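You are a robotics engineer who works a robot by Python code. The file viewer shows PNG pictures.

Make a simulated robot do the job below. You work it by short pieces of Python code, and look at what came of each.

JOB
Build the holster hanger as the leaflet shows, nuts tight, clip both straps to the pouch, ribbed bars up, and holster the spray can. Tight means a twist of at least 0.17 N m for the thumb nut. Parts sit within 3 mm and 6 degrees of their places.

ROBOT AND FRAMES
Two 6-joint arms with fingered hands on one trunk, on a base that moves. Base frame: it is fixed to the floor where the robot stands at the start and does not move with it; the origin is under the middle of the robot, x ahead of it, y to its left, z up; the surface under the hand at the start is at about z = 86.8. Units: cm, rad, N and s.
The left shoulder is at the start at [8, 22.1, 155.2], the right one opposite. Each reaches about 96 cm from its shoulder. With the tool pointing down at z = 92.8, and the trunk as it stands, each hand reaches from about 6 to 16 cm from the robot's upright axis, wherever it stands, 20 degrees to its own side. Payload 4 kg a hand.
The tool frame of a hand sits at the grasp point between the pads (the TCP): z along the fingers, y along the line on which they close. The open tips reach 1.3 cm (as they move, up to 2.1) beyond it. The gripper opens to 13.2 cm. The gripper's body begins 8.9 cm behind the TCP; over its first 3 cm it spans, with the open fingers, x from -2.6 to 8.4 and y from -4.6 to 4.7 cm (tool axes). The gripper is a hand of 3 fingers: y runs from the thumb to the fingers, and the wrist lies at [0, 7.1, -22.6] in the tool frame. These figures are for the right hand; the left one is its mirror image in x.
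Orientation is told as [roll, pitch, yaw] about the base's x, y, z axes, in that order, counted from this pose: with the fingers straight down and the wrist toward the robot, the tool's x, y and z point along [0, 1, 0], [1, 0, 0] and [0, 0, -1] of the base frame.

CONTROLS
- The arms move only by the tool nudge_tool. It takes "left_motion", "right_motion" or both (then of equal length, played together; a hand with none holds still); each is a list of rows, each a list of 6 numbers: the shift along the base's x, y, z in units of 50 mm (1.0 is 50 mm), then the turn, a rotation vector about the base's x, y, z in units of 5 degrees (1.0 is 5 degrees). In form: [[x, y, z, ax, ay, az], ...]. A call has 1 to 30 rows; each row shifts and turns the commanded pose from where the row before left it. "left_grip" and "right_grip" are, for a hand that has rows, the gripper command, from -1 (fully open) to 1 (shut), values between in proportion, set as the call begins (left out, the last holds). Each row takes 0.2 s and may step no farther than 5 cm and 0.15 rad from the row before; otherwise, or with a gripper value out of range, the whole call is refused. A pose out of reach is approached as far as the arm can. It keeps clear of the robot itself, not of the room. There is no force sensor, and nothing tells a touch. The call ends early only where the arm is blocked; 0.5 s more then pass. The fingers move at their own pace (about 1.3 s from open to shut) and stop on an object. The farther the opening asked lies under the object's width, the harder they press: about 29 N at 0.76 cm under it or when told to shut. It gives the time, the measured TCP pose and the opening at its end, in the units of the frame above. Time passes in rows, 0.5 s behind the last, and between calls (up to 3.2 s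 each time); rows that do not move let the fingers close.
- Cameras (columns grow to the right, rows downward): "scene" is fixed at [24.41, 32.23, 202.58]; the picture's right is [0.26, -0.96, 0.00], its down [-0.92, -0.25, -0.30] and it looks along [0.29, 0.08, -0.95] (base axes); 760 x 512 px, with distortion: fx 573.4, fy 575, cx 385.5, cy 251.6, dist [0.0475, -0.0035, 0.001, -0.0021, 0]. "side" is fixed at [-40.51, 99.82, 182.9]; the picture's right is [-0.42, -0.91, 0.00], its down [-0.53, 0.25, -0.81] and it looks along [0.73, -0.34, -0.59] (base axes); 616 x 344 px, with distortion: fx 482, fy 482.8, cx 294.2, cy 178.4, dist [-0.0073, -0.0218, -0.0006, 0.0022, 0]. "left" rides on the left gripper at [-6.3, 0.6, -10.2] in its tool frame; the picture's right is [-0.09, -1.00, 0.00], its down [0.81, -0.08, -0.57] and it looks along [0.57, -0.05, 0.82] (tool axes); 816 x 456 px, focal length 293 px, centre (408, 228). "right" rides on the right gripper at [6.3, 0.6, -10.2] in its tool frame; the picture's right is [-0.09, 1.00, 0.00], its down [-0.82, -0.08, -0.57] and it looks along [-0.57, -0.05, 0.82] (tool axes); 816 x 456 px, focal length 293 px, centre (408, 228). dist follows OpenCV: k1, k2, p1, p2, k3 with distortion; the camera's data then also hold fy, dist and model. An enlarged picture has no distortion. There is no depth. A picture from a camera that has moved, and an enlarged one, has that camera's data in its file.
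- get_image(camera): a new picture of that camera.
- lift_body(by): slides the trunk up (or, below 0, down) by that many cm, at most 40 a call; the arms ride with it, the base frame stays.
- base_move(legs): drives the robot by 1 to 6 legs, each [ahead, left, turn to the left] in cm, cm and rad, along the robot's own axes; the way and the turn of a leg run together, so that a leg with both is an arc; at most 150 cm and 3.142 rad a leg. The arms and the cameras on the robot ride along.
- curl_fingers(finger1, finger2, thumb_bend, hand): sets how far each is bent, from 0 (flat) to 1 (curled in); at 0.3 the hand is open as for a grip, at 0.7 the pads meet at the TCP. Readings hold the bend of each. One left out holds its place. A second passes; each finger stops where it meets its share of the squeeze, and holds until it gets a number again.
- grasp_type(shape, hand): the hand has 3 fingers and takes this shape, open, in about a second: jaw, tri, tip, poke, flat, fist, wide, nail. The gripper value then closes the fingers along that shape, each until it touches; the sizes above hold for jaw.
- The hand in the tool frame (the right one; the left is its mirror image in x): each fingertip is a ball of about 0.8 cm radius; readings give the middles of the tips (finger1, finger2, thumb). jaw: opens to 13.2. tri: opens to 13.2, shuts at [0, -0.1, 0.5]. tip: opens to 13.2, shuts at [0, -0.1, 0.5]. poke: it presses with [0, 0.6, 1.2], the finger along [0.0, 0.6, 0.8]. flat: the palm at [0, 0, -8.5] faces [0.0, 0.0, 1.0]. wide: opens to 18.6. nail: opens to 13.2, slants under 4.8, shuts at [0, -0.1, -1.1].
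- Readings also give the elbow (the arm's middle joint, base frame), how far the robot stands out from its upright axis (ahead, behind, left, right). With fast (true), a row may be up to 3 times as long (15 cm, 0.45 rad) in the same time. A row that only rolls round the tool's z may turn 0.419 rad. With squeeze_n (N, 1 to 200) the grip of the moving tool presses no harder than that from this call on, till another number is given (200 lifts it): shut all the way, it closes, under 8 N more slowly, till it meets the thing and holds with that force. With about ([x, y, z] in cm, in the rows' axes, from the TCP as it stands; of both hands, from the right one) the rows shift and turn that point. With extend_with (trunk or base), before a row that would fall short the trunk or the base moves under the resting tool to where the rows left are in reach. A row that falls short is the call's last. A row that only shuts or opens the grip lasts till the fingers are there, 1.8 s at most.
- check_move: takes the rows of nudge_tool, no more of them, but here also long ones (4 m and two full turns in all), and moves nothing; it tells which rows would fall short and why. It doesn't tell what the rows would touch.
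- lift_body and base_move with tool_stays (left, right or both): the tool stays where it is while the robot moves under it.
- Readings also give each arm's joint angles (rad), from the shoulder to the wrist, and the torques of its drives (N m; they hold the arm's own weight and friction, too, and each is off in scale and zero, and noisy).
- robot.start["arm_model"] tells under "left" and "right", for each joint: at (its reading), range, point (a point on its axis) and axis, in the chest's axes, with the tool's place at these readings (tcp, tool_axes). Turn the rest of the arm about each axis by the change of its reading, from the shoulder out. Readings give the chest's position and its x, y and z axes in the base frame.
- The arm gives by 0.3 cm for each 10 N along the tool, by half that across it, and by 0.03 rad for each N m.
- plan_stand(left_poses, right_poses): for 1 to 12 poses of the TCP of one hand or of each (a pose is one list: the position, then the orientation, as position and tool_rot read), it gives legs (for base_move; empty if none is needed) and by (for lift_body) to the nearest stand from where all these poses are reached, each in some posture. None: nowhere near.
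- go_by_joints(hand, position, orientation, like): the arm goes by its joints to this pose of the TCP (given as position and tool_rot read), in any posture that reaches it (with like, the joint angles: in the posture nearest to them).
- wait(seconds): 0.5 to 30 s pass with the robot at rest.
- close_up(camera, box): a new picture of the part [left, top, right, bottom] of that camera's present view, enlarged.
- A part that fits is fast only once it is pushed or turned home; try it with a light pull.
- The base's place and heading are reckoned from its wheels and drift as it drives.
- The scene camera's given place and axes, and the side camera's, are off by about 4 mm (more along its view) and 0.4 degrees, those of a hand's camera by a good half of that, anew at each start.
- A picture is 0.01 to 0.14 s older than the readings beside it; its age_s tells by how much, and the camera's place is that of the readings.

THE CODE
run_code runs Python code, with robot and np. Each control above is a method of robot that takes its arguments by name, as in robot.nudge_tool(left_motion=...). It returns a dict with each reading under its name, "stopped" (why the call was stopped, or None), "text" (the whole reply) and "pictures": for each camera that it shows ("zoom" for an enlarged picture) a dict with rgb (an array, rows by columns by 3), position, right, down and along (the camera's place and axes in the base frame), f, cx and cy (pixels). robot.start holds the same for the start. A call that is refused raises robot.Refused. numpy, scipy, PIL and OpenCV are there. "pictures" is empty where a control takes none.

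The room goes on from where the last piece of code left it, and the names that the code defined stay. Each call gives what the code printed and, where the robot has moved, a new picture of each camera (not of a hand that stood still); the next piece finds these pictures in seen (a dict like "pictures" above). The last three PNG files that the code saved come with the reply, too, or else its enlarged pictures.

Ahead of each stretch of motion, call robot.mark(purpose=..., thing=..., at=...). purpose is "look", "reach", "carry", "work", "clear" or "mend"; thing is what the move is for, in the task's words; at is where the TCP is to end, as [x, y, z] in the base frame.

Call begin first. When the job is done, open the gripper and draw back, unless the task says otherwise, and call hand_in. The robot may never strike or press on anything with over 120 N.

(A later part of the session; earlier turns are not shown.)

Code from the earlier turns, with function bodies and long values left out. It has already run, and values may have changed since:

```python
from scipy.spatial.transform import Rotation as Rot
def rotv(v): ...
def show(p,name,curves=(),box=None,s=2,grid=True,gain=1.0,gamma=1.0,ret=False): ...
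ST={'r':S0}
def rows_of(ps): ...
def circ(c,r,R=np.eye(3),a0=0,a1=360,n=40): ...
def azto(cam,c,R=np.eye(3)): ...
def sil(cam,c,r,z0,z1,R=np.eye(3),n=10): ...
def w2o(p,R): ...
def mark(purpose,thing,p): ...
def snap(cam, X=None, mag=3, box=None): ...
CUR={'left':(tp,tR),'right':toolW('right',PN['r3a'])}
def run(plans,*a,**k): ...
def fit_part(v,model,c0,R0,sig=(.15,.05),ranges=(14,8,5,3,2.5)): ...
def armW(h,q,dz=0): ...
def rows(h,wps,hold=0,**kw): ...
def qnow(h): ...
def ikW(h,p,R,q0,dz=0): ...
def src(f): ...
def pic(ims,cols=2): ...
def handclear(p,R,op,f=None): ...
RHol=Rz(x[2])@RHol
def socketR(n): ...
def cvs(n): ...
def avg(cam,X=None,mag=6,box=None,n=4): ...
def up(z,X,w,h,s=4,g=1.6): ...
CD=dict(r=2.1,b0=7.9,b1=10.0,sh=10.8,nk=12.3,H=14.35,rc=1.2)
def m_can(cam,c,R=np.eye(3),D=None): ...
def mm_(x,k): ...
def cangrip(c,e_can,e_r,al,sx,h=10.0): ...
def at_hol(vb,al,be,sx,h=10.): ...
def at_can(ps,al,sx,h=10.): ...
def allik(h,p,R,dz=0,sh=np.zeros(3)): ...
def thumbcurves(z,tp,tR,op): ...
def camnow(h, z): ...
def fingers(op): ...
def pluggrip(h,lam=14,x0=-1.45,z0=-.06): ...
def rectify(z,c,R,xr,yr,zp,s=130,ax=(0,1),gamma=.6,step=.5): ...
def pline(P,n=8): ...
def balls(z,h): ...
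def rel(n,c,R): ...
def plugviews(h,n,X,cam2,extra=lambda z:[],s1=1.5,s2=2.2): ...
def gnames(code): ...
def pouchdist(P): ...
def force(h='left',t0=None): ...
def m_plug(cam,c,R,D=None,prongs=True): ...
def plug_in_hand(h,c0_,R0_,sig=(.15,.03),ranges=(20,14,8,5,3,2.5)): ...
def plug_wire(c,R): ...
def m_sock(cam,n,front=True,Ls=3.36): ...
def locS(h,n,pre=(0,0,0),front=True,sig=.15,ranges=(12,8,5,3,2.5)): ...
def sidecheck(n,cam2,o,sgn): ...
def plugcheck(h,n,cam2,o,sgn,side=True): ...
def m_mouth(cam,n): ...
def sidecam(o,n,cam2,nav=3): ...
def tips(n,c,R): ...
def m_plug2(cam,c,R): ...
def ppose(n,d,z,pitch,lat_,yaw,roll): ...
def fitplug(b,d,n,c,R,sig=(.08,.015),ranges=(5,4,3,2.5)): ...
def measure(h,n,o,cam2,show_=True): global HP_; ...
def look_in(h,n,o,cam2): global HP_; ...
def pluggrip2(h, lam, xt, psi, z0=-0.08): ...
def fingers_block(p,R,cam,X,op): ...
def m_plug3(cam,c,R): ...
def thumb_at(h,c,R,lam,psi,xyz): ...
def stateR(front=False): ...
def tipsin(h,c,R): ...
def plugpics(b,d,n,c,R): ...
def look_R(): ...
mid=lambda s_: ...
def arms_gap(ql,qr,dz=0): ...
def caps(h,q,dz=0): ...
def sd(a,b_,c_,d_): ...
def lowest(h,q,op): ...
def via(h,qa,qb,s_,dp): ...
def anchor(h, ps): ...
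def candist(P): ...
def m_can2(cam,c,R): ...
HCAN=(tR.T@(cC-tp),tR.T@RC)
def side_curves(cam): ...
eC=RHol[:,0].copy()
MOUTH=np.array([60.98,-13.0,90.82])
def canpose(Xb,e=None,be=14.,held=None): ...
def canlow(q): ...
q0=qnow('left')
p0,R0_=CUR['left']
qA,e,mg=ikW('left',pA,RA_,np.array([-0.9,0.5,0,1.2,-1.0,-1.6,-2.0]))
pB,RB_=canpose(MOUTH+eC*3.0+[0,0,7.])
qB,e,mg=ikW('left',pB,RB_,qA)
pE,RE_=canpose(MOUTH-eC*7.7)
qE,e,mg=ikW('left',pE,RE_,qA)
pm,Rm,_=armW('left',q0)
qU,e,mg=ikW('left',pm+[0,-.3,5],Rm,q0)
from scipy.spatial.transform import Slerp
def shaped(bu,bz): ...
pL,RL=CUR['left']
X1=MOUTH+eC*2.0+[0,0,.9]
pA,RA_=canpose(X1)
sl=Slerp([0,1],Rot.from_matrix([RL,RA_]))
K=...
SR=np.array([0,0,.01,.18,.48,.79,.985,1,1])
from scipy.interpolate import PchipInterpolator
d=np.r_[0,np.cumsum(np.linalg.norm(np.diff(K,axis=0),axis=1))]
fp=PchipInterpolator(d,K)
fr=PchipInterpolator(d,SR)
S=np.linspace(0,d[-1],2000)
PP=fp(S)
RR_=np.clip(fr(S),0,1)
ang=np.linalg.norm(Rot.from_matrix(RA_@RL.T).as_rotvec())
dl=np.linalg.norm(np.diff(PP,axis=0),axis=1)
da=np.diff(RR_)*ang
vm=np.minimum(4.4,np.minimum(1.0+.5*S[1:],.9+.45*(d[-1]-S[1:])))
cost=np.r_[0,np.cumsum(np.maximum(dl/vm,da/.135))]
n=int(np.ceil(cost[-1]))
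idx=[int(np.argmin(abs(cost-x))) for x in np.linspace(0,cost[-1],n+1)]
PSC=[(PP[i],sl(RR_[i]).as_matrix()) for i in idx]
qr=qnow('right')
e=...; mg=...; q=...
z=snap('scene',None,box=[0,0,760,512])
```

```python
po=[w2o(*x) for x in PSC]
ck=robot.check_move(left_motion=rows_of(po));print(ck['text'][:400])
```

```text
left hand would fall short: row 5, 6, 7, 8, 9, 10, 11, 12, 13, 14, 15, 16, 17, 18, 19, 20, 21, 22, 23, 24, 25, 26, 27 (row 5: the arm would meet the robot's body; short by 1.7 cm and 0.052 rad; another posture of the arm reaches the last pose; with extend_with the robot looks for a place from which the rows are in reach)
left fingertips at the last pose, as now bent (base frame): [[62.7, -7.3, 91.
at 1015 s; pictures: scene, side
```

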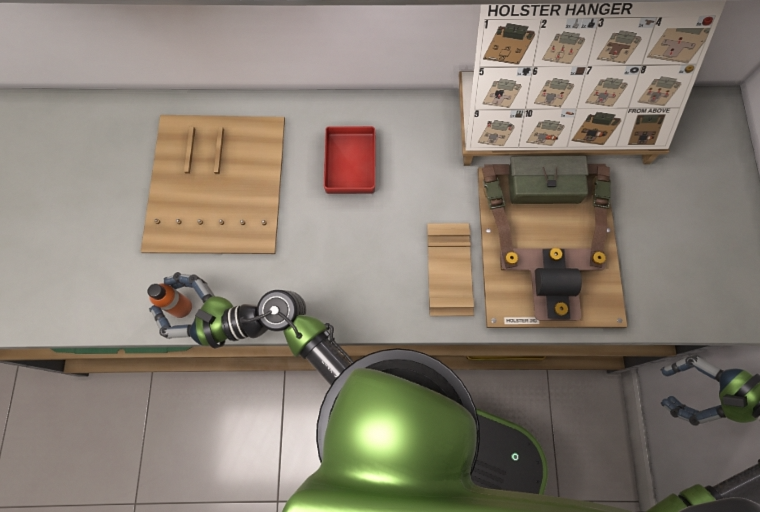

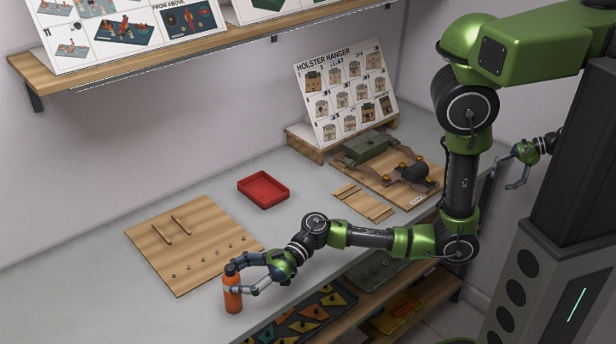

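```python
print(ck['text'])
def mkpath(K,SR):
    d=np.r_[0,np.cumsum(np.linalg.norm(np.diff(K,axis=0),axis=1))]
    fp=PchipInterpolator(d,K);fr=PchipInterpolator(d,SR)
    S=np.linspace(0,d[-1],2000);PP=fp(S);RR_=np.clip(fr(S),0,1)
    dl=np.linalg.norm(np.diff(PP,axis=0),axis=1);da=np.diff(RR_)*ang
    vm=np.minimum(4.5,np.minimum(1.0+.5*S[1:],.9+.45*(d[-1]-S[1:])))
    cost=np.r_[0,np.cumsum(np.maximum(dl/vm,da/.135))];n=int(np.ceil(cost[-1]));idx=[int(np.argmin(abs(cost-x))) for x in np.linspace(0,cost[-1],n+1)]
    return [(PP[i],sl(RR_[i]).as_matrix()) for i in idx]
def report(PS):
    q=q0
    for p,R in PS:
        q,e,mg=ikW('left',p,R,q);P=armW('left',q)[2]
        print(p.round(1),q.round(2),round(mg,2),round(lowest('left',q,4),1),round(canlow(q)[0],1),canlow(q)[1].round(1),'elb',P[3].round(0))
CANDS={}
for nm,(ua,ub,uc,ud) in {'a':(2,66,71,68),'b':(3,69,75,70),'c':(3.5,71,78,72)}.items():
    K=np.array([pL,pL+[0.1,-.1,2.0],pL+[ua*.6,-1.5,4.6],[ub,52,102.6],[uc,24,103.8],[ud,-5,102],[61.8,-23.8,98.5],pA+[0,-.6,2.8],pA])
    PS=mkpath(K,np.array([0,0,.01,.18,.48,.79,.985,1,1]));CANDS[nm]=PS
    ck=robot.check_move(left_motion=rows_of([w2o(*x) for x in PS]));print(nm,len(PS)-1,ck['text'][:260])
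```

```text
left hand would fall short: row 5, 6, 7, 8, 9, 10, 11, 12, 13, 14, 15, 16, 17, 18, 19, 20, 21, 22, 23, 24, 25, 26, 27 (row 5: the arm would meet the robot's body; short by 1.7 cm and 0.052 rad; another posture of the arm reaches the last pose; with extend_with the robot looks for a place from which the rows are in reach)
left fingertips at the last pose, as now bent (base frame): [[62.7, -7.3, 91.1], [63.4, -9.5, 90.6], [68.2, -7.0, 92.4]]
a 28 every row is in reach
left fingertips at the last pose, as now bent (base frame): [[62.7, -7.3, 91.1], [63.4, -9.5, 90.6], [68.2, -7.0, 92.4]]
b 28 every row is in reach
left fingertips at the last pose, as now bent (base frame): [[62.7, -7.3, 91.1], [63.4, -9.5, 90.6], [68.2, -7.0, 92.4]]
c 29 every row is in reach
left fingertips at the last pose, as now bent (base frame): [[62.7, -7.3, 91.1], [63.4, -9.5, 90.6], [68.2, -7.1, 92.4]]
at 1015 s; pictures: scene, side
```

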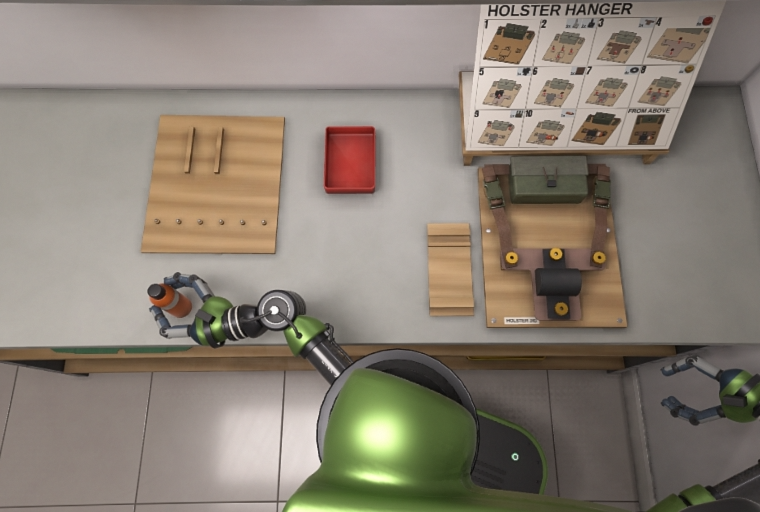

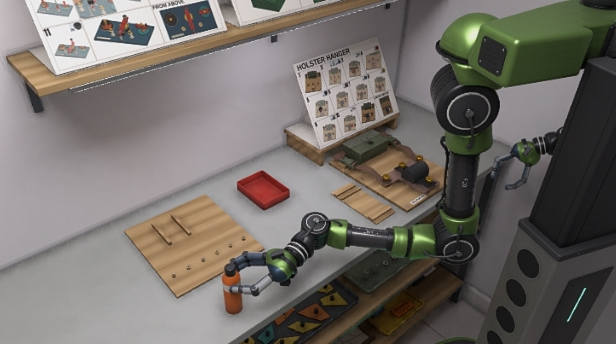

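```python
PS=CANDS['a'];PS=[((a[0]+b[0])/2,a[1]) for a,b in zip(CANDS['a'],CANDS['b'])];PS[0]=CUR['left']
report(PS)
po=[w2o(*x) for x in PS]
ck=robot.check_move(left_motion=rows_of(po));print(ck['text'][:100])
q=q0;ok=True
for p,R in PS[5:-4]:
    q,e,mg=ikW('left',p,R,q);ok&=canlow(q)[0]>91.5
assert ok and ck['text'].startswith('every')
mark('carry','spray can',PS[-1][0])
r=run({'left':(PS,po)})
print(r['stopped'],CUR['left'][0],qnow('left'),ST['r']['left_opening'] if 'left_opening' in ST['r'] else '')
```

```text
[56.8 66.9 96.1] [ 1.13 -0.24  0.    1.88 -1.35 -1.07 -0.31] 0.68 89.8 86.3 [57.  67.3 86.3] elb [36. 28. 99.]
[56.9 66.9 97.4] [ 1.13 -0.24  0.    1.92 -1.33 -1.08 -0.35] 0.64 91.1 87.5 [57.1 67.2 87.6] elb [ 36.  28. 100.]
[57.3 66.5 99.3] [ 1.11 -0.24  0.    1.98 -1.31 -1.11 -0.41] 0.59 93.0 89.5 [57.4 66.8 89.5] elb [ 37.  28. 100.]
[ 59.1  64.5 101.1] [ 1.03 -0.25  0.    2.03 -1.32 -1.16 -0.46] 0.54 94.8 91.1 [59.  65.  91.2] elb [ 37.  28. 101.]
[ 61.9  61.2 101.8] [ 0.92 -0.26  0.    2.05 -1.38 -1.2  -0.52] 0.51 95.6 91.7 [61. 62. 92.] elb [ 37.  27. 101.]
[ 64.4  57.7 102.2] [ 0.8  -0.28  0.    2.07 -1.43 -1.22 -0.58] 0.5 96.3 92.1 [62.8 59.  92.5] elb [ 37.  26. 101.]
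[ 66.6  54.1 102.5] [ 0.69 -0.29  0.    2.09 -1.47 -1.24 -0.66] 0.48 97.0 92.4 [64.3 55.8 93. ] elb [ 36.  25. 101.]
[ 68.2  50.  102.7] [ 0.57 -0.31  0.    2.12 -1.5  -1.27 -0.75] 0.45 97.8 92.8 [65.2 52.3 93.6] elb [ 36.  25. 101.]
[ 69.4  45.8 103. ] [ 0.44 -0.33  0.    2.14 -1.53 -1.31 -0.84] 0.42 98.7 93.2 [65.9 48.6 94.2] elb [ 35.  24. 102.]
[ 70.6  41.6 103.3] [ 0.31 -0.32  0.    2.16 -1.55 -1.35 -0.95] 0.4 99.6 93.7 [66.6 45.  94.9] elb [ 35.  24. 102.]
[ 71.5  37.3 103.5] [ 0.18 -0.31  0.    2.18 -1.56 -1.39 -1.05] 0.39 99.9 94.2 [67.2 41.3 95.5] elb [ 36.  23. 102.]
[ 72.3  33.  103.6] [ 0.05 -0.29  0.    2.18 -1.56 -1.43 -1.17] 0.38 100.0 94.7 [67.7 37.5 96.2] elb [ 36.  23. 102.]
[ 72.8  28.6 103.8] [-0.06 -0.26  0.    2.18 -1.56 -1.47 -1.29] 0.38 100.0 95.3 [68.  33.8 96.9] elb [ 37.  22. 102.]
[ 73.   24.2 103.8] [-0.18 -0.22  0.    2.18 -1.55 -1.5  -1.41] 0.39 100.1 95.8 [68.1 30.  97.5] elb [ 38.  20. 103.]
[ 72.9  19.8 103.7] [-0.28 -0.18  0.    2.17 -1.53 -1.53 -1.53] 0.4 100.0 96.2 [68.  26.2 98. ] elb [ 39.  19. 103.]
[ 72.5  15.5 103.6] [-0.37 -0.13  0.    2.15 -1.5  -1.56 -1.64] 0.42 99.9 96.6 [67.8 22.5 98.5] elb [ 40.  17. 103.]
[ 72.   11.1 103.4] [-0.46 -0.07  0.    2.12 -1.47 -1.59 -1.75] 0.42 99.8 96.9 [67.5 18.6 98.9] elb [ 40.  15. 103.]
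[ 71.3   6.8 103.1] [-0.53 -0.01  0.    2.08 -1.43 -1.61 -1.85] 0.4 99.6 97.1 [67.1 14.8 99.2] elb [ 41.  12. 104.]
[ 70.5   2.5 102.7] [-0.6   0.05  0.    2.03 -1.38 -1.63 -1.93] 0.37 99.4 97.3 [66.7 11.  99.4] elb [ 42.  10. 104.]
[ 69.7  -1.8 102.3] [-0.66  0.12  0.    1.96 -1.33 -1.65 -2.01] 0.35 99.2 97.5 [66.3  7.1 99.6] elb [ 42.   7. 105.]
[ 68.8  -6.1 101.9] [-0.7   0.2   0.    1.89 -1.27 -1.67 -2.07] 0.34 99.0 97.6 [65.9  3.1 99.7] elb [ 43.   4. 106.]
[ 67.5 -10.3 101.5] [-0.75  0.28  0.    1.8  -1.21 -1.69 -2.13] 0.32 98.7 97.6 [65.3 -0.8 99.8] elb [ 43.   1. 106.]
[ 66.1 -14.4 101. ] [-0.79  0.35  0.    1.71 -1.15 -1.7  -2.17] 0.31 98.3 97.6 [64.4 -4.7 99.8] elb [ 43.  -2. 107.]
[ 64.4 -18.4 100.4] [-0.83  0.42  0.    1.6  -1.08 -1.7  -2.19] 0.3 97.7 97.3 [63.4 -8.6 99.5] elb [ 43.  -4. 108.]
[ 62.6 -22.2  99.3] [-0.87  0.5   0.    1.48 -1.01 -1.7  -2.19] 0.31 96.8 96.6 [ 62.3 -12.4  98.7] elb [ 43.  -7. 109.]
[ 61.2 -24.9  97.1] [-0.9   0.54  0.    1.35 -0.97 -1.67 -2.15] 0.34 94.7 94.5 [ 61.3 -15.   96.7] elb [ 42.  -9. 109.]
[ 60.8 -25.5  94.7] [-0.9   0.54  0.    1.28 -0.96 -1.63 -2.1 ] 0.38 92.3 92.2 [ 61.  -15.6  94.3] elb [ 42.  -9. 108.]
[ 60.8 -25.2  93.1] [-0.9   0.53  0.    1.26 -0.95 -1.61 -2.06] 0.4 90.7 90.5 [ 61.  -15.4  92.7] elb [ 42.  -8. 108.]
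[ 60.8 -24.9  92.1] [-0.9   0.52  0.    1.25 -0.95 -1.59 -2.05] 0.41 89.7 89.5 [ 61.  -15.   91.7] elb [ 42.  -8. 107.]
every row is in reach
left fingertips at the last pose, as now bent (base frame): [[62.7, -7.3, 91.1
left at [ 61.13 -24.97  91.94] yaw 179.8 off [ 0.36 -0.11 -0.13] [-0.06  0.05  0.36] open 3.99 t 1021.5 chest z 139.36
None [ 61.13 -24.97  91.94] [-0.9   0.52  0.    1.26 -0.96 -1.6  -2.05] 3.99
at 1021 s; pictures: scene, left, side
```

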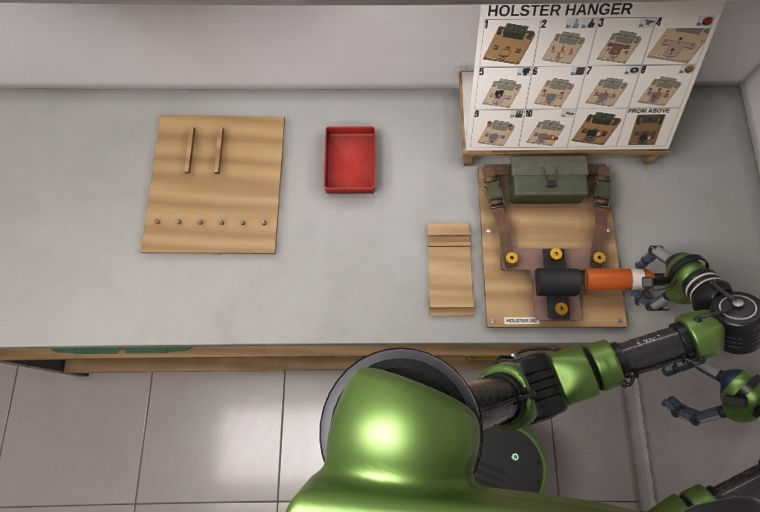

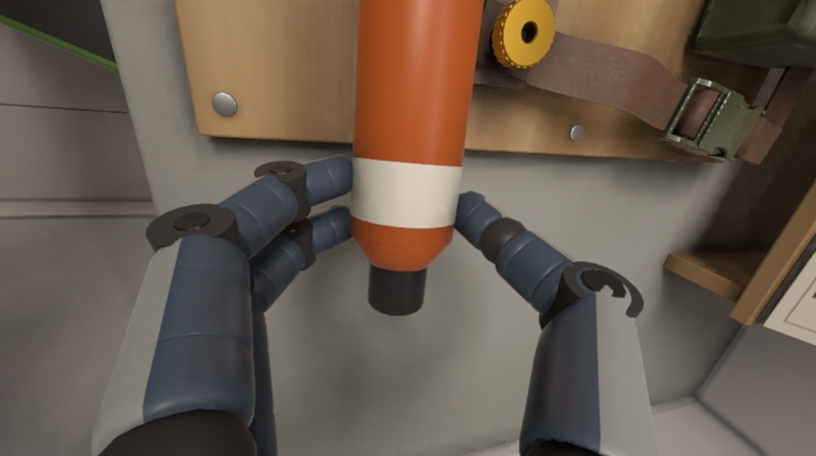

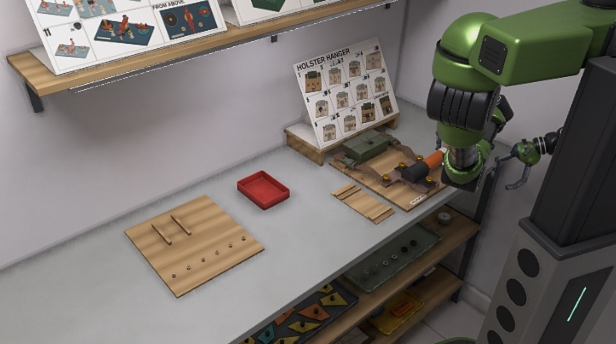

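```python
def m_can3(cam,c,R):
    D=CD;a=azto(cam,c+R@[0,0,4],R);Zc=lambda h:c+R@[0,0,h]
    return list(sil(cam,c,D['r'],.6,7.4,R,n=40))+[circ(Zc(D['b0']),D['r'],R,a-55,a+55,30)]
def canviews():
    c=CUR['left'][0]+CUR['left'][1]@HCAN[0];R=CUR['left'][1]@HCAN[1]
    zs=avg('scene',c+R@[0,0,2],mag=5);zr=camnow('right',avg('right',None,box=[20,150,260,285],n=5))
    return c,R,zs,zr
cC,RC,zs,zr=canviews();print(cC,RC[:,2])
bot=lambda c,R:[circ(c,2.195,R,n=60)]
a=show(zr,None,m_can3(zr,cC,RC)+bot(cC,RC),s=1.5,grid=False,ret=True,gamma=.7)
b=show(zs,None,m_can3(zs,cC,RC)+bot(cC,RC),s=1.5,grid=False,ret=True,gamma=.7)
pic([np.asarray(a)[::-1,::-1],b],1)
```

```text
[ 61.25 -15.11  91.58] [-0.01 -1.    0.  ]
at 1021 s; pictures: p133.png
```

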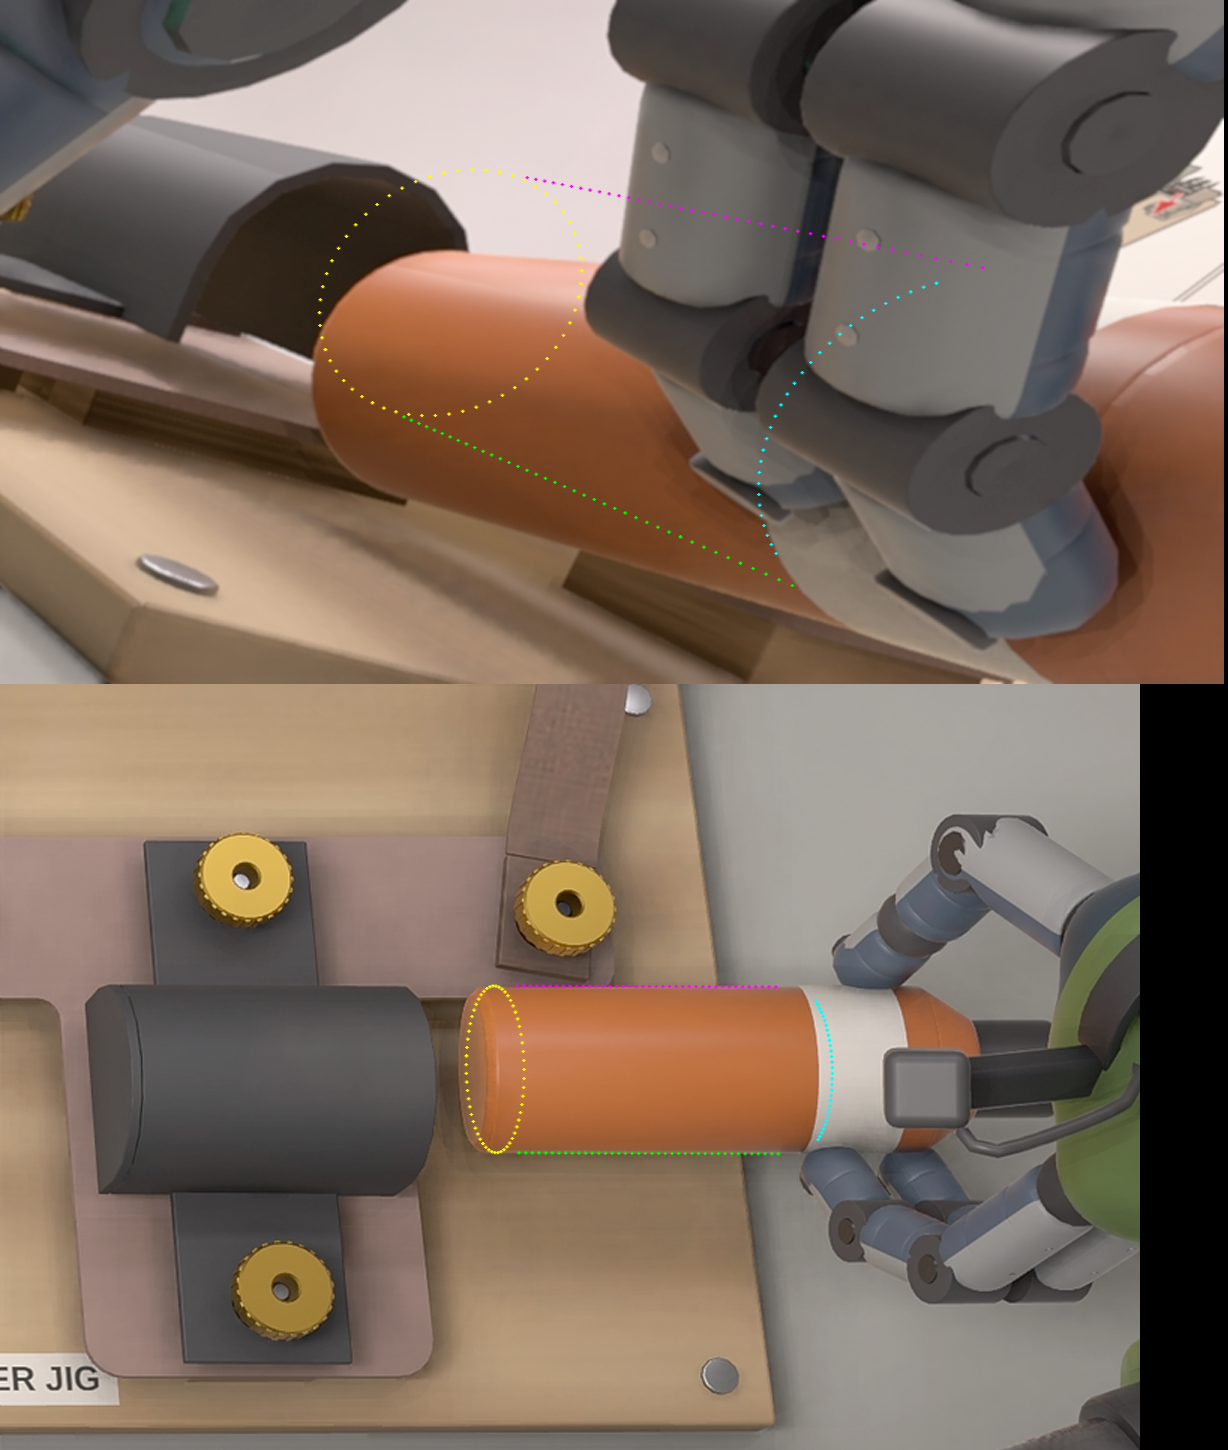

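```python
def m_can4(cam,c,R):
    D=CD;Zc=lambda h:c+R@[0,0,h];a=azto(cam,Zc(4),R)
    cs=list(sil(cam,c,D['r'],.8,cam.get('hmax',7.4),R,n=30))
    if cam.get('band',True): cs.append(circ(Zc(D['b0']),D['r'],R,a-55,a+55,30))
    if cam.get('b1',False): cs.append(circ(Zc(D['b1']),D['r'],R,a-55,a+55,30))
    if cam.get('rim',False): cs.append(circ(Zc(.25),D['r']-.01,R,a-75,a+75,30))
    if cam.get('cap',False): cs+=list(sil(cam,c,D['rc'],13,13.9,R,n=14))
    return cs
zl=camnow('left',avg('left',None,box=[250,0,560,330],n=3))
zl.update(b1=True,cap=True);zr.update(hmax=3.6,band=False,rim=True)
piv=cC+RC@[0,0,9.8];D_=rotv(np.array([-np.radians(7.5),0,0]))
c1=piv+D_@(cC-piv);R1=D_@RC;print(c1)
def m_can5(cam,c,R):
    cs=m_can4(cam,c,R)
    if cam is zl or cam.get('cap'):
        a=azto(cam,c+R@[0,0,9],R);cs=list(sil(cam,c,CD['r'],3.5,7.4,R,n=30))+cs[2:]
    return cs
V=[zs,zr,zl]
cF,RF,m,x=fit_part(V,m_can5,c1,R1,sig=(.4,.08),ranges=(24,14,8,5,3,2.5))
print(cF,RF[:,2],np.degrees(np.arcsin(RF[2,2])),'band centre',cF+RF@[0,0,9.8],piv)
ims=[np.asarray(show(z,None,m_can5(z,cF,RF),s=1.2,grid=False,ret=True,gamma=.7)) for z in V]
pic([ims[0],ims[1][::-1,::-1],ims[2]],2)
```

```text
[ 61.25 -15.2   90.3 ]
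fit ['60/90 med 0.36', '51/90 med 0.78', '148/148 med 0.21']
part at [ 61.58 -15.18  90.2 ] rot [  38.1   94.8 -110.6] moved [ 0.34  0.01 -0.11]
[ 61.58 -15.18  90.2 ] [-0.04 -0.99  0.14] 7.942304070092603 band centre [ 61.2  -24.88  91.55] [ 61.18 -24.91  91.59]
at 1021 s; pictures: p134.png
```

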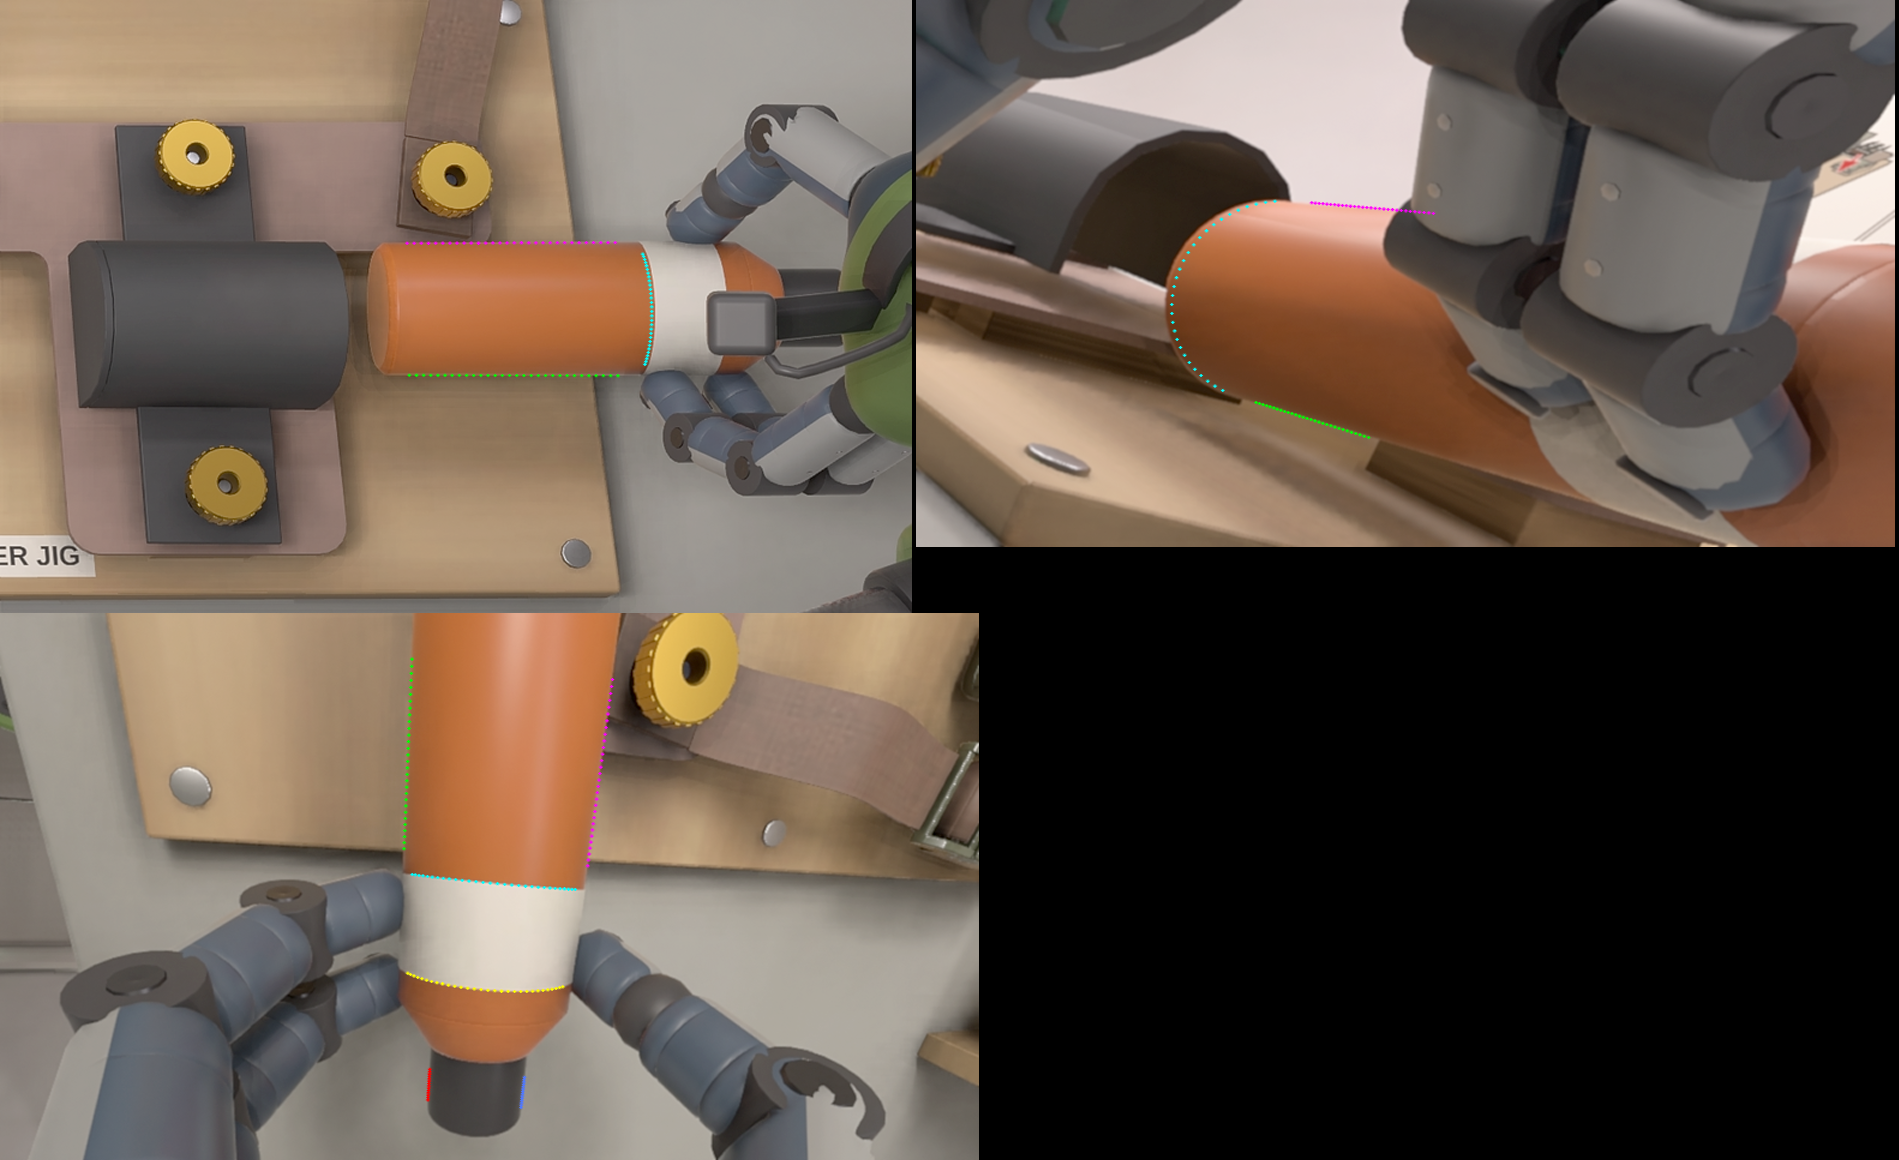

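```python
HCAN0=HCAN
def sethcan(c,R):
    global HCAN
    p,Rt=CUR['left'];HCAN=(Rt.T@(c-p),Rt.T@R)
sethcan(cF,RF);print(HCAN)
def lin(a,b,n,ease=True):
    sl_=Slerp([0,1],Rot.from_matrix([a[1],b[1]]));t=np.arange(1,n+1)/n
    if ease: t=.5*t+.5*(3*t**2-2*t**3)
    return [(a[0]+(b[0]-a[0])*k,sl_(k).as_matrix()) for k in t]
T_=canpose(MOUTH+eC*1.15+[0,0,.08]);q,e,mg=ikW('left',*T_,qnow('left'));print(T_[0],q,mg,np.degrees(Rot.from_matrix(T_[1]@CUR['left'][1].T).as_rotvec()),arms_gap(q,qnow('right')),lowest('left',q,4))
E_=canpose(MOUTH-eC*7.7);qe,e,mg=ikW('left',*E_,q);print(E_[0],qe,mg,handclear(*E_,4.0))
for vv in np.linspace(-1,7.7,10):
    E_=canpose(MOUTH-eC*vv);nutd=lambda P:np.maximum(np.hypot(P[:,0]-66.1,P[:,1]+17.96)-1.21,P[:,2]-90.74)
    print(round(vv,1),round(handclear(*E_,4.0),2),round(handclear(*E_,4.0,nutd),2),round(handclear(*E_,5.5,nutd),2))
```

```text
(array([-9.19,  0.03,  3.82]), array([[ 0.16,  0.31,  0.94],
       [ 0.89, -0.46,  0.  ],
       [ 0.43,  0.83, -0.35]]))
[ 60.78 -24.09  91.27] [-0.91  0.58  0.    1.1  -1.   -1.65 -2.06] 0.36114505142963815 [ 7.94 -0.1   1.51] 5.879759782783449 88.73538003181405
[ 60.89 -15.24  91.19] [-0.86  0.33  0.    1.49 -1.   -1.68 -2.21] 0.3280564844529035 0.06943550913810848
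-1.0 8.77 4.28 4.05
-0.0 7.8 3.4 3.13
0.9 6.83 2.54 2.22
1.9 5.87 1.74 1.34
2.9 4.9 1.03 0.53
3.8 3.93 0.45 0.11
4.8 2.97 0.22 0.11
5.8 2.0 0.31 0.11
6.7 1.03 0.64 0.3
7.7 0.07 1.07 0.87
at 1021 s; pictures: none, as the robot has not moved
```

```python
def Td(P):
    dv=np.maximum(-13.8-P[:,1],0);dz=P[:,2]-88.52;return np.where(dv>0,np.hypot(dv,np.maximum(dz,0)),dz)
for be in(14,16,18,20):
    Es=[canpose(MOUTH-eC*vv,be=be) for vv in np.linspace(-1,7.7,30)]
    q,e,mg=ikW('left',*Es[0],qnow('left'));qe,e,mg2=ikW('left',*Es[-1],q)
    print(be,'nut',round(min(handclear(*E_,4.0,nutd) for E_ in Es),2),'T',round(handclear(*Es[-1],4.0,Td),2),round(handclear(*Es[-1],5.5,Td),2),'hol',round(handclear(*Es[-1],4.0),2),round(mg,2),round(mg2,2),round(arms_gap(q,qnow('right')),1))
```

```text
14 nut 0.21 T 1.19 1.01 hol 0.07 0.36 0.33 5.9
16 nut 0.24 T 1.09 0.89 hol 0.07 0.36 0.34 5.1
18 nut 0.32 T 1.0 0.77 hol 0.07 0.37 0.34 4.4
20 nut 0.36 T 0.91 0.65 hol 0.07 0.37 0.35 3.7
at 1021 s; pictures: none, as the robot has not moved
```

```python
BE=15.
T_=canpose(MOUTH+eC*1.15+[0,0,.08],be=BE)
wp=lin(CUR['left'],T_,4)
r=rows('left',wp,hold=1)
def canmeasure(hmax=3.6,ranges=(14,8,5,3,2.5),lo=.8,showit=True):
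    global zs,zr,zl,cF,RF
    c=CUR['left'][0]+CUR['left'][1]@HCAN[0];R=CUR['left'][1]@HCAN[1]
    zs=avg('scene',c+R@[0,0,3],mag=5);zr=camnow('right',avg('right',None,box=[40,150,280,285],n=5));zl=camnow('left',avg('left',None,box=[250,0,560,330],n=3))
    zl.update(b1=True,cap=True);zr.update(hmax=hmax,band=False,rim=True)
    V=[zs,zr,zl];cF,RF,m,x=fit_part(V,m_can5,c,R,sig=(.3,.05),ranges=ranges)
    print('bottom',cF,'axis',RF[:,2].round(3),'pitch',np.degrees(np.arcsin(RF[2,2])).round(2),'yaw',np.degrees(np.arctan2(RF[0,2],-RF[1,2])).round(2))
    if showit:
        ims=[np.asarray(show(z,None,m_can5(z,cF,RF),s=1.2,grid=False,ret=True,gamma=.7)) for z in V]
        pic([ims[0],ims[1][::-1,::-1],ims[2]],2)
canmeasure()
```

```text
left at [ 60.55 -24.21  91.34] yaw 178.9 off [-0.22 -0.12  0.07] [-0.1   0.18 -0.41] open 3.99 t 1022.7 chest z 139.36
fit ['44/90 med 0.68', '61/90 med 0.19', '85/148 med 0.31']
part at [ 60.86 -14.16  90.77] rot [  39.9  102.  -103.1] moved [-0.11 -0.01 -0.13]
bottom [ 60.86 -14.16  90.77] axis [-0.01 -1.    0.01] pitch 0.53 yaw -0.3
at 1023 s; pictures: scene, left, side, p135.png
```

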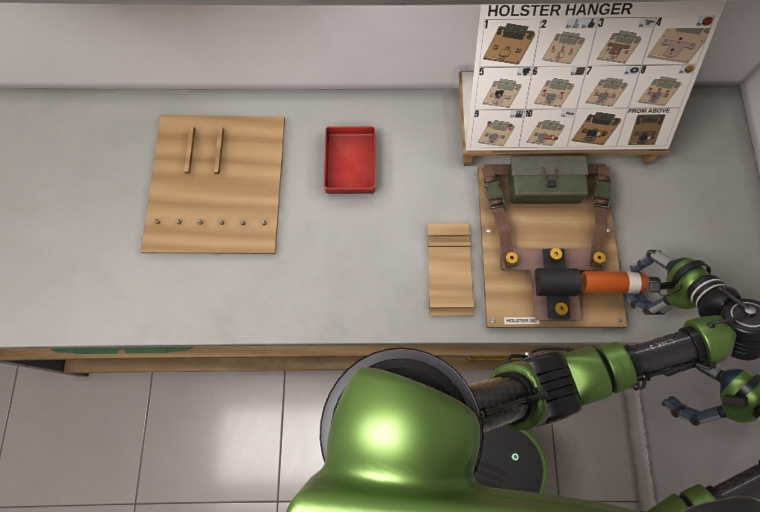

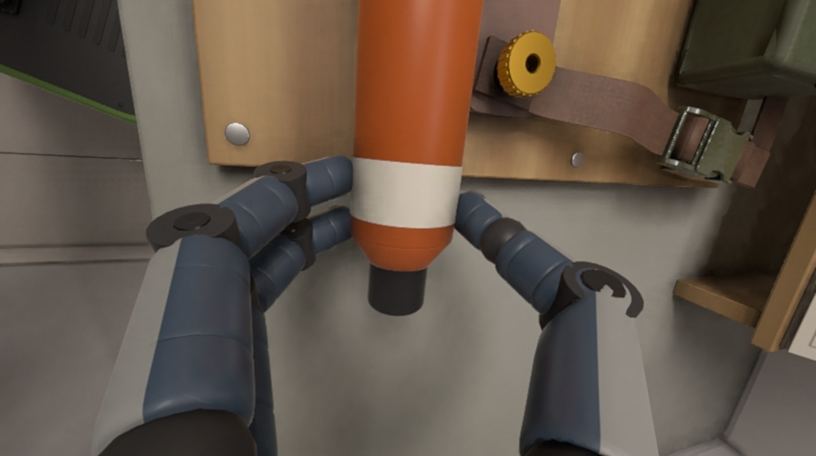

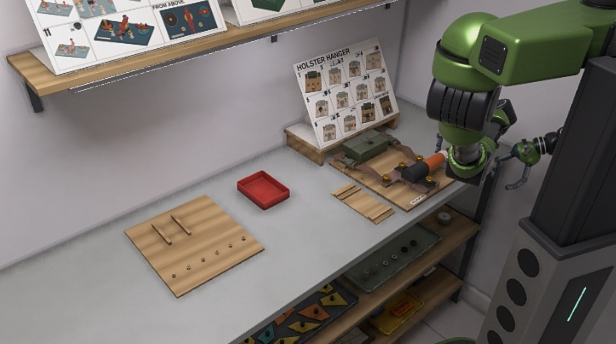

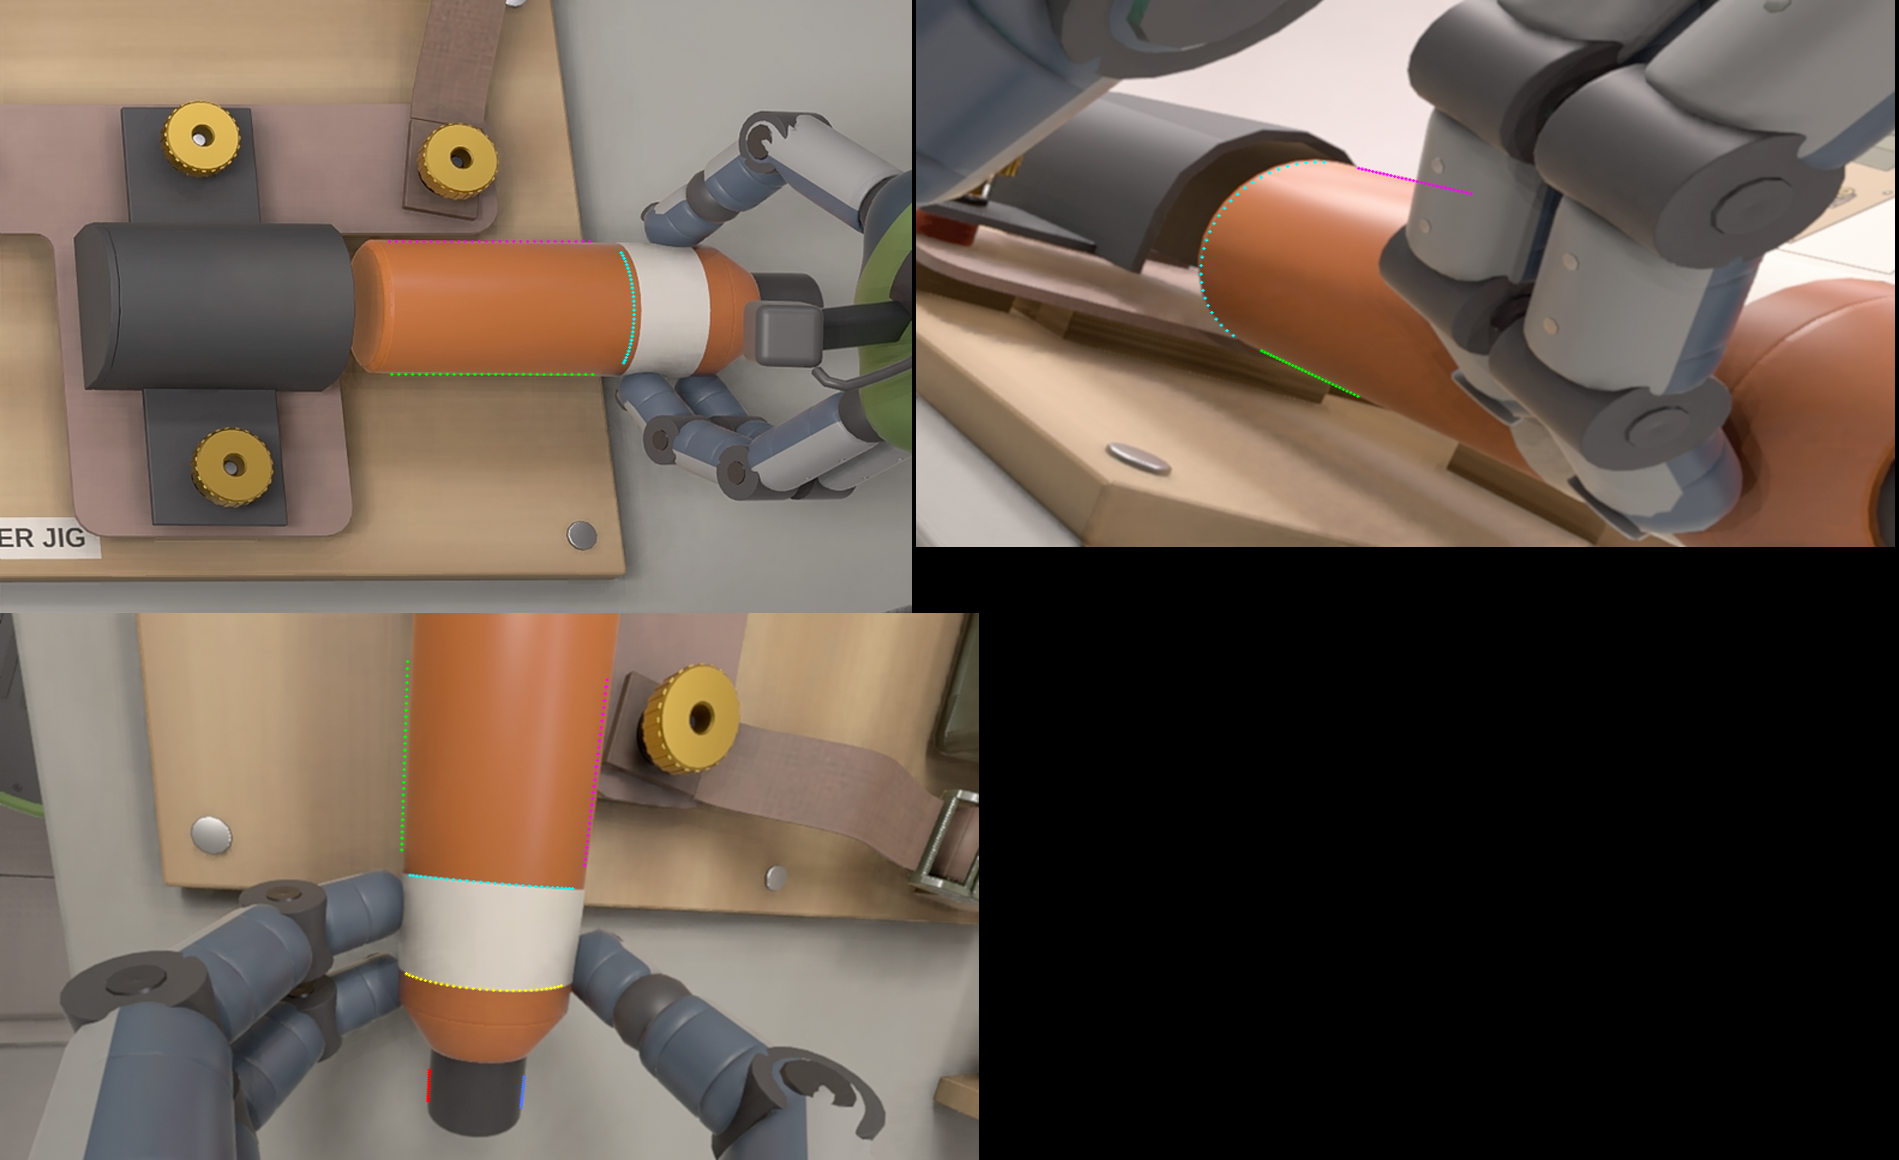

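```python
zs.update(b1=True)
V=[zs,zr];c2_,R2_,m,x=fit_part(V,m_can5,cF+[0,-.2,0],RF,sig=(.3,.03),ranges=(10,6,4,3,2.5))
print('bottom',c2_,'pitch',np.degrees(np.arcsin(R2_[2,2])).round(2),'yaw',np.degrees(np.arctan2(R2_[0,2],-R2_[1,2])).round(2),'band',c2_+R2_@[0,0,9.8])
def m_body(cam,c,R):
    # holster arch seen from above: outline along its axis
    cs=[]
    for an in(22.5,157.5-22.5*0):
        pass
    return list(sil(cam,c,2.63,.6,7.2,R,n=30))
Rh=np.c_[np.cross([0,0,1.],eC),[0,0,1.],eC];ch=MOUTH-eC*8
ims=[np.asarray(show(z,None,m_can5(z,c2_,R2_)+m_body(z,ch,Rh),s=1.6,grid=False,ret=True,gamma=.7)) for z in V]
pic([ims[0],ims[1][::-1,::-1]],1)
```

```text
fit ['118/120 med 0.13', '48/90 med 0.20']
part at [ 60.89 -14.39  90.77] rot [  40.7  101.9 -103.7] moved [ 0.03 -0.03 -0.  ]
bottom [ 60.89 -14.39  90.77] pitch 0.59 yaw -1.1 band [ 60.7  -24.19  90.87]
at 1023 s; pictures: p136.png
```

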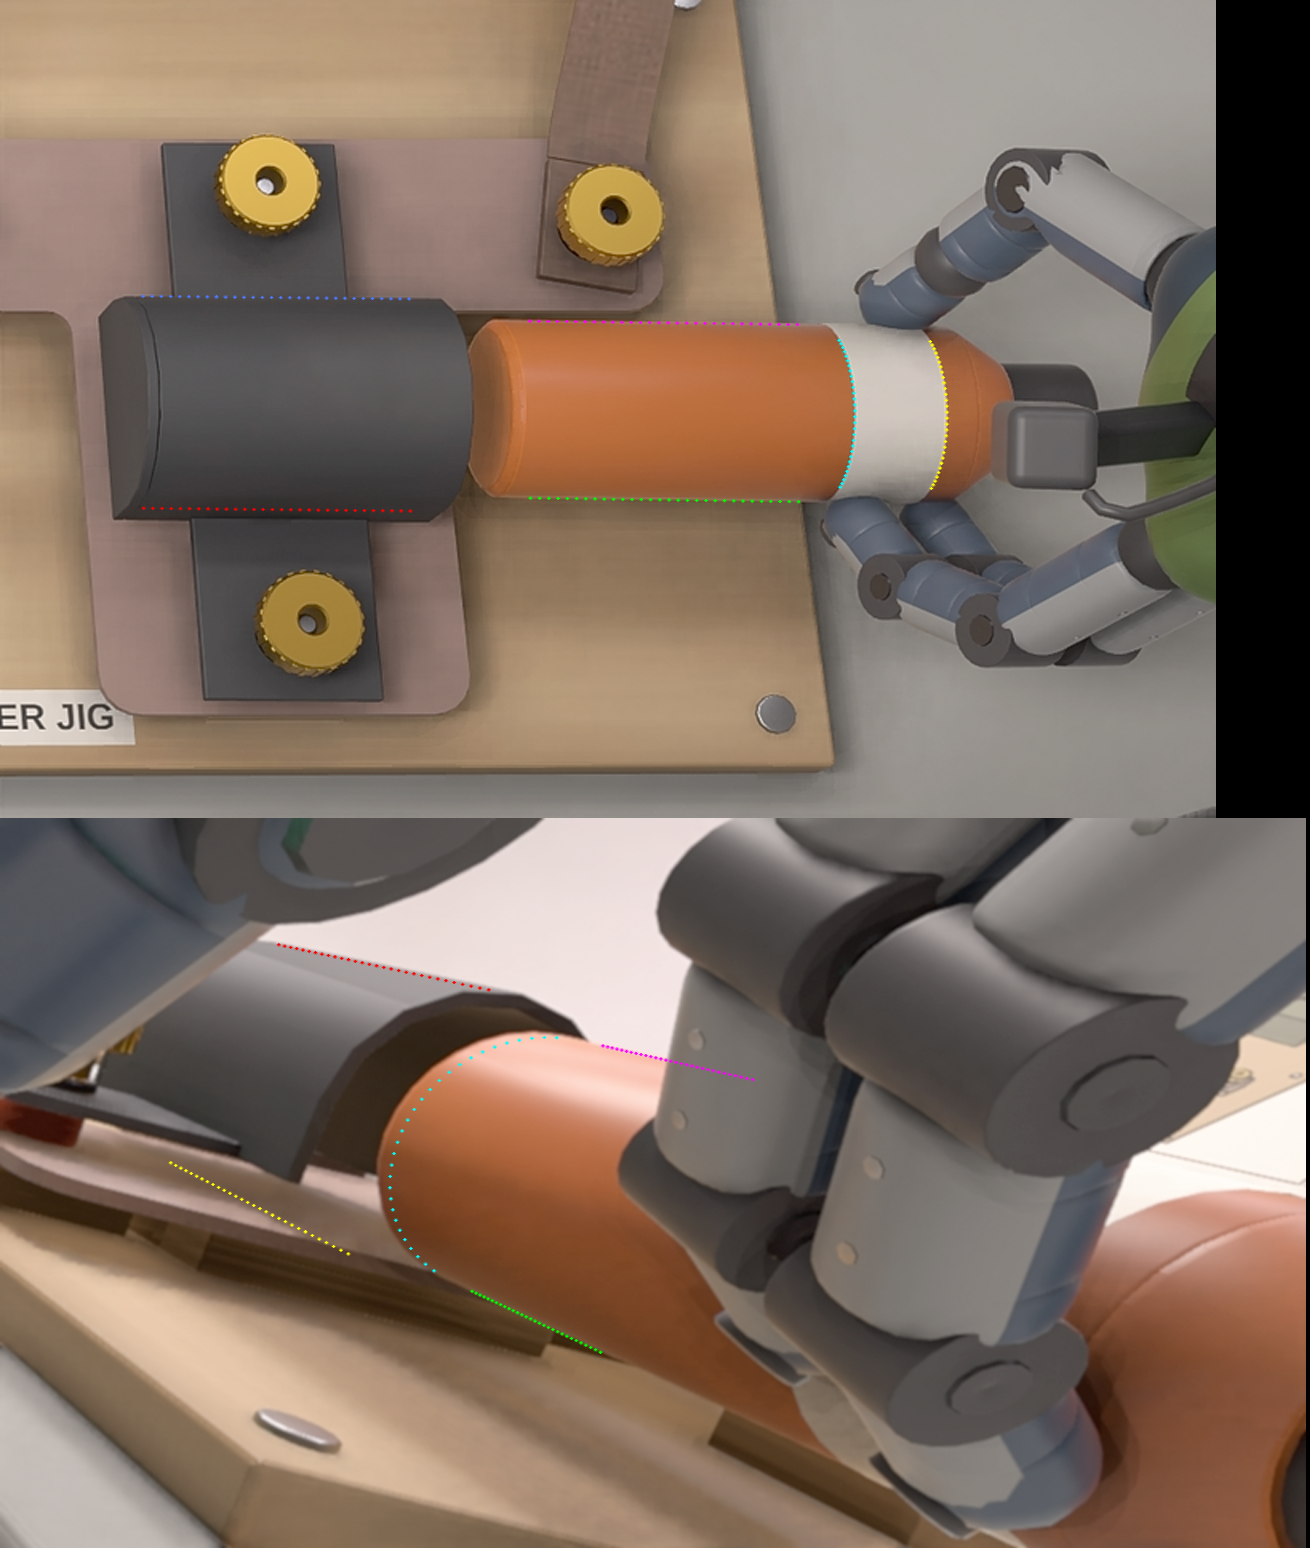

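```python
sethcan(c2_+[0,.05,0],R2_)
TQ0=np.array(ST['r']['left_joint torques'])
mark('work','spray can',canpose(MOUTH-eC*7.7,be=BE)[0])
wp=[canpose(MOUTH-eC*d_+[0,0,dz_],be=BE) for d_,dz_ in[(-1.0,.04),(-.55,.04),(-.1,.02),(.4,0),(1.0,0),(1.7,0),(2.4,0),(2.9,0)]]
print(wp[0][0]-CUR['left'][0],np.degrees(Rot.from_matrix(wp[0][1]@CUR['left'][1].T).as_rotvec()))
r=rows('left',wp)
print(force())
def canlook():
    global zs,zr
    c=CUR['left'][0]+CUR['left'][1]@HCAN[0];R=CUR['left'][1]@HCAN[1]
    zs=avg('scene',np.array([61,-13,91.]),mag=5);zr=camnow('right',avg('right',None,box=[40,150,280,285],n=5))
    h0=max(c[1]+13+1.5,1)
    def mm(cam,c,R):
        D=CD;Zc=lambda h:c+R@[0,0,h];a=azto(cam,Zc(9),R)
        cs=[circ(Zc(D['b1']),D['r'],R,a-55,a+55,30)]
        if h0<7.5: cs+=[circ(Zc(D['b0']),D['r'],R,a-55,a+55,30)]
        return cs+list(sil(cam,c,D['r'],min(h0,8.5),10.4,R,n=30))
    c2,R2,m,x=fit_part([zs],mm,c,R,sig=(.3,.02),ranges=(14,8,5,3,2.5));print('pred',c,'depth',c2[1]+13)
    ims=[np.asarray(show(z,None,mm(z,c2,R2),s=1.5,grid=False,ret=True,gamma=.7)) for z in (zs,zr)]
    pic([ims[0],ims[1][::-1,::-1]],1);return c2,R2
c2_,R2_=canlook()
```

```text
[ 0.13  0.34 -0.01] [ 0.59 -0.08  0.35]
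left at [ 60.77 -19.92  91.2 ] yaw 179.1 off [-0.19 -0.06 -0.03] [ 0.3   0.19 -0.32] open 3.83 t 1024.7 chest z 139.36
[ 0.68  0.22 -2.27 -0.   -0.01 -0.01]
fit ['108/120 med 0.11']
part at [ 60.98 -10.08  91.02] rot [  40.5  102.4 -102.9] moved [-0.03  0.03  0.2 ]
pred [ 61.02 -10.1   90.82] depth 2.9249077052840935
at 1025 s; pictures: scene, left, side, p137.png
```

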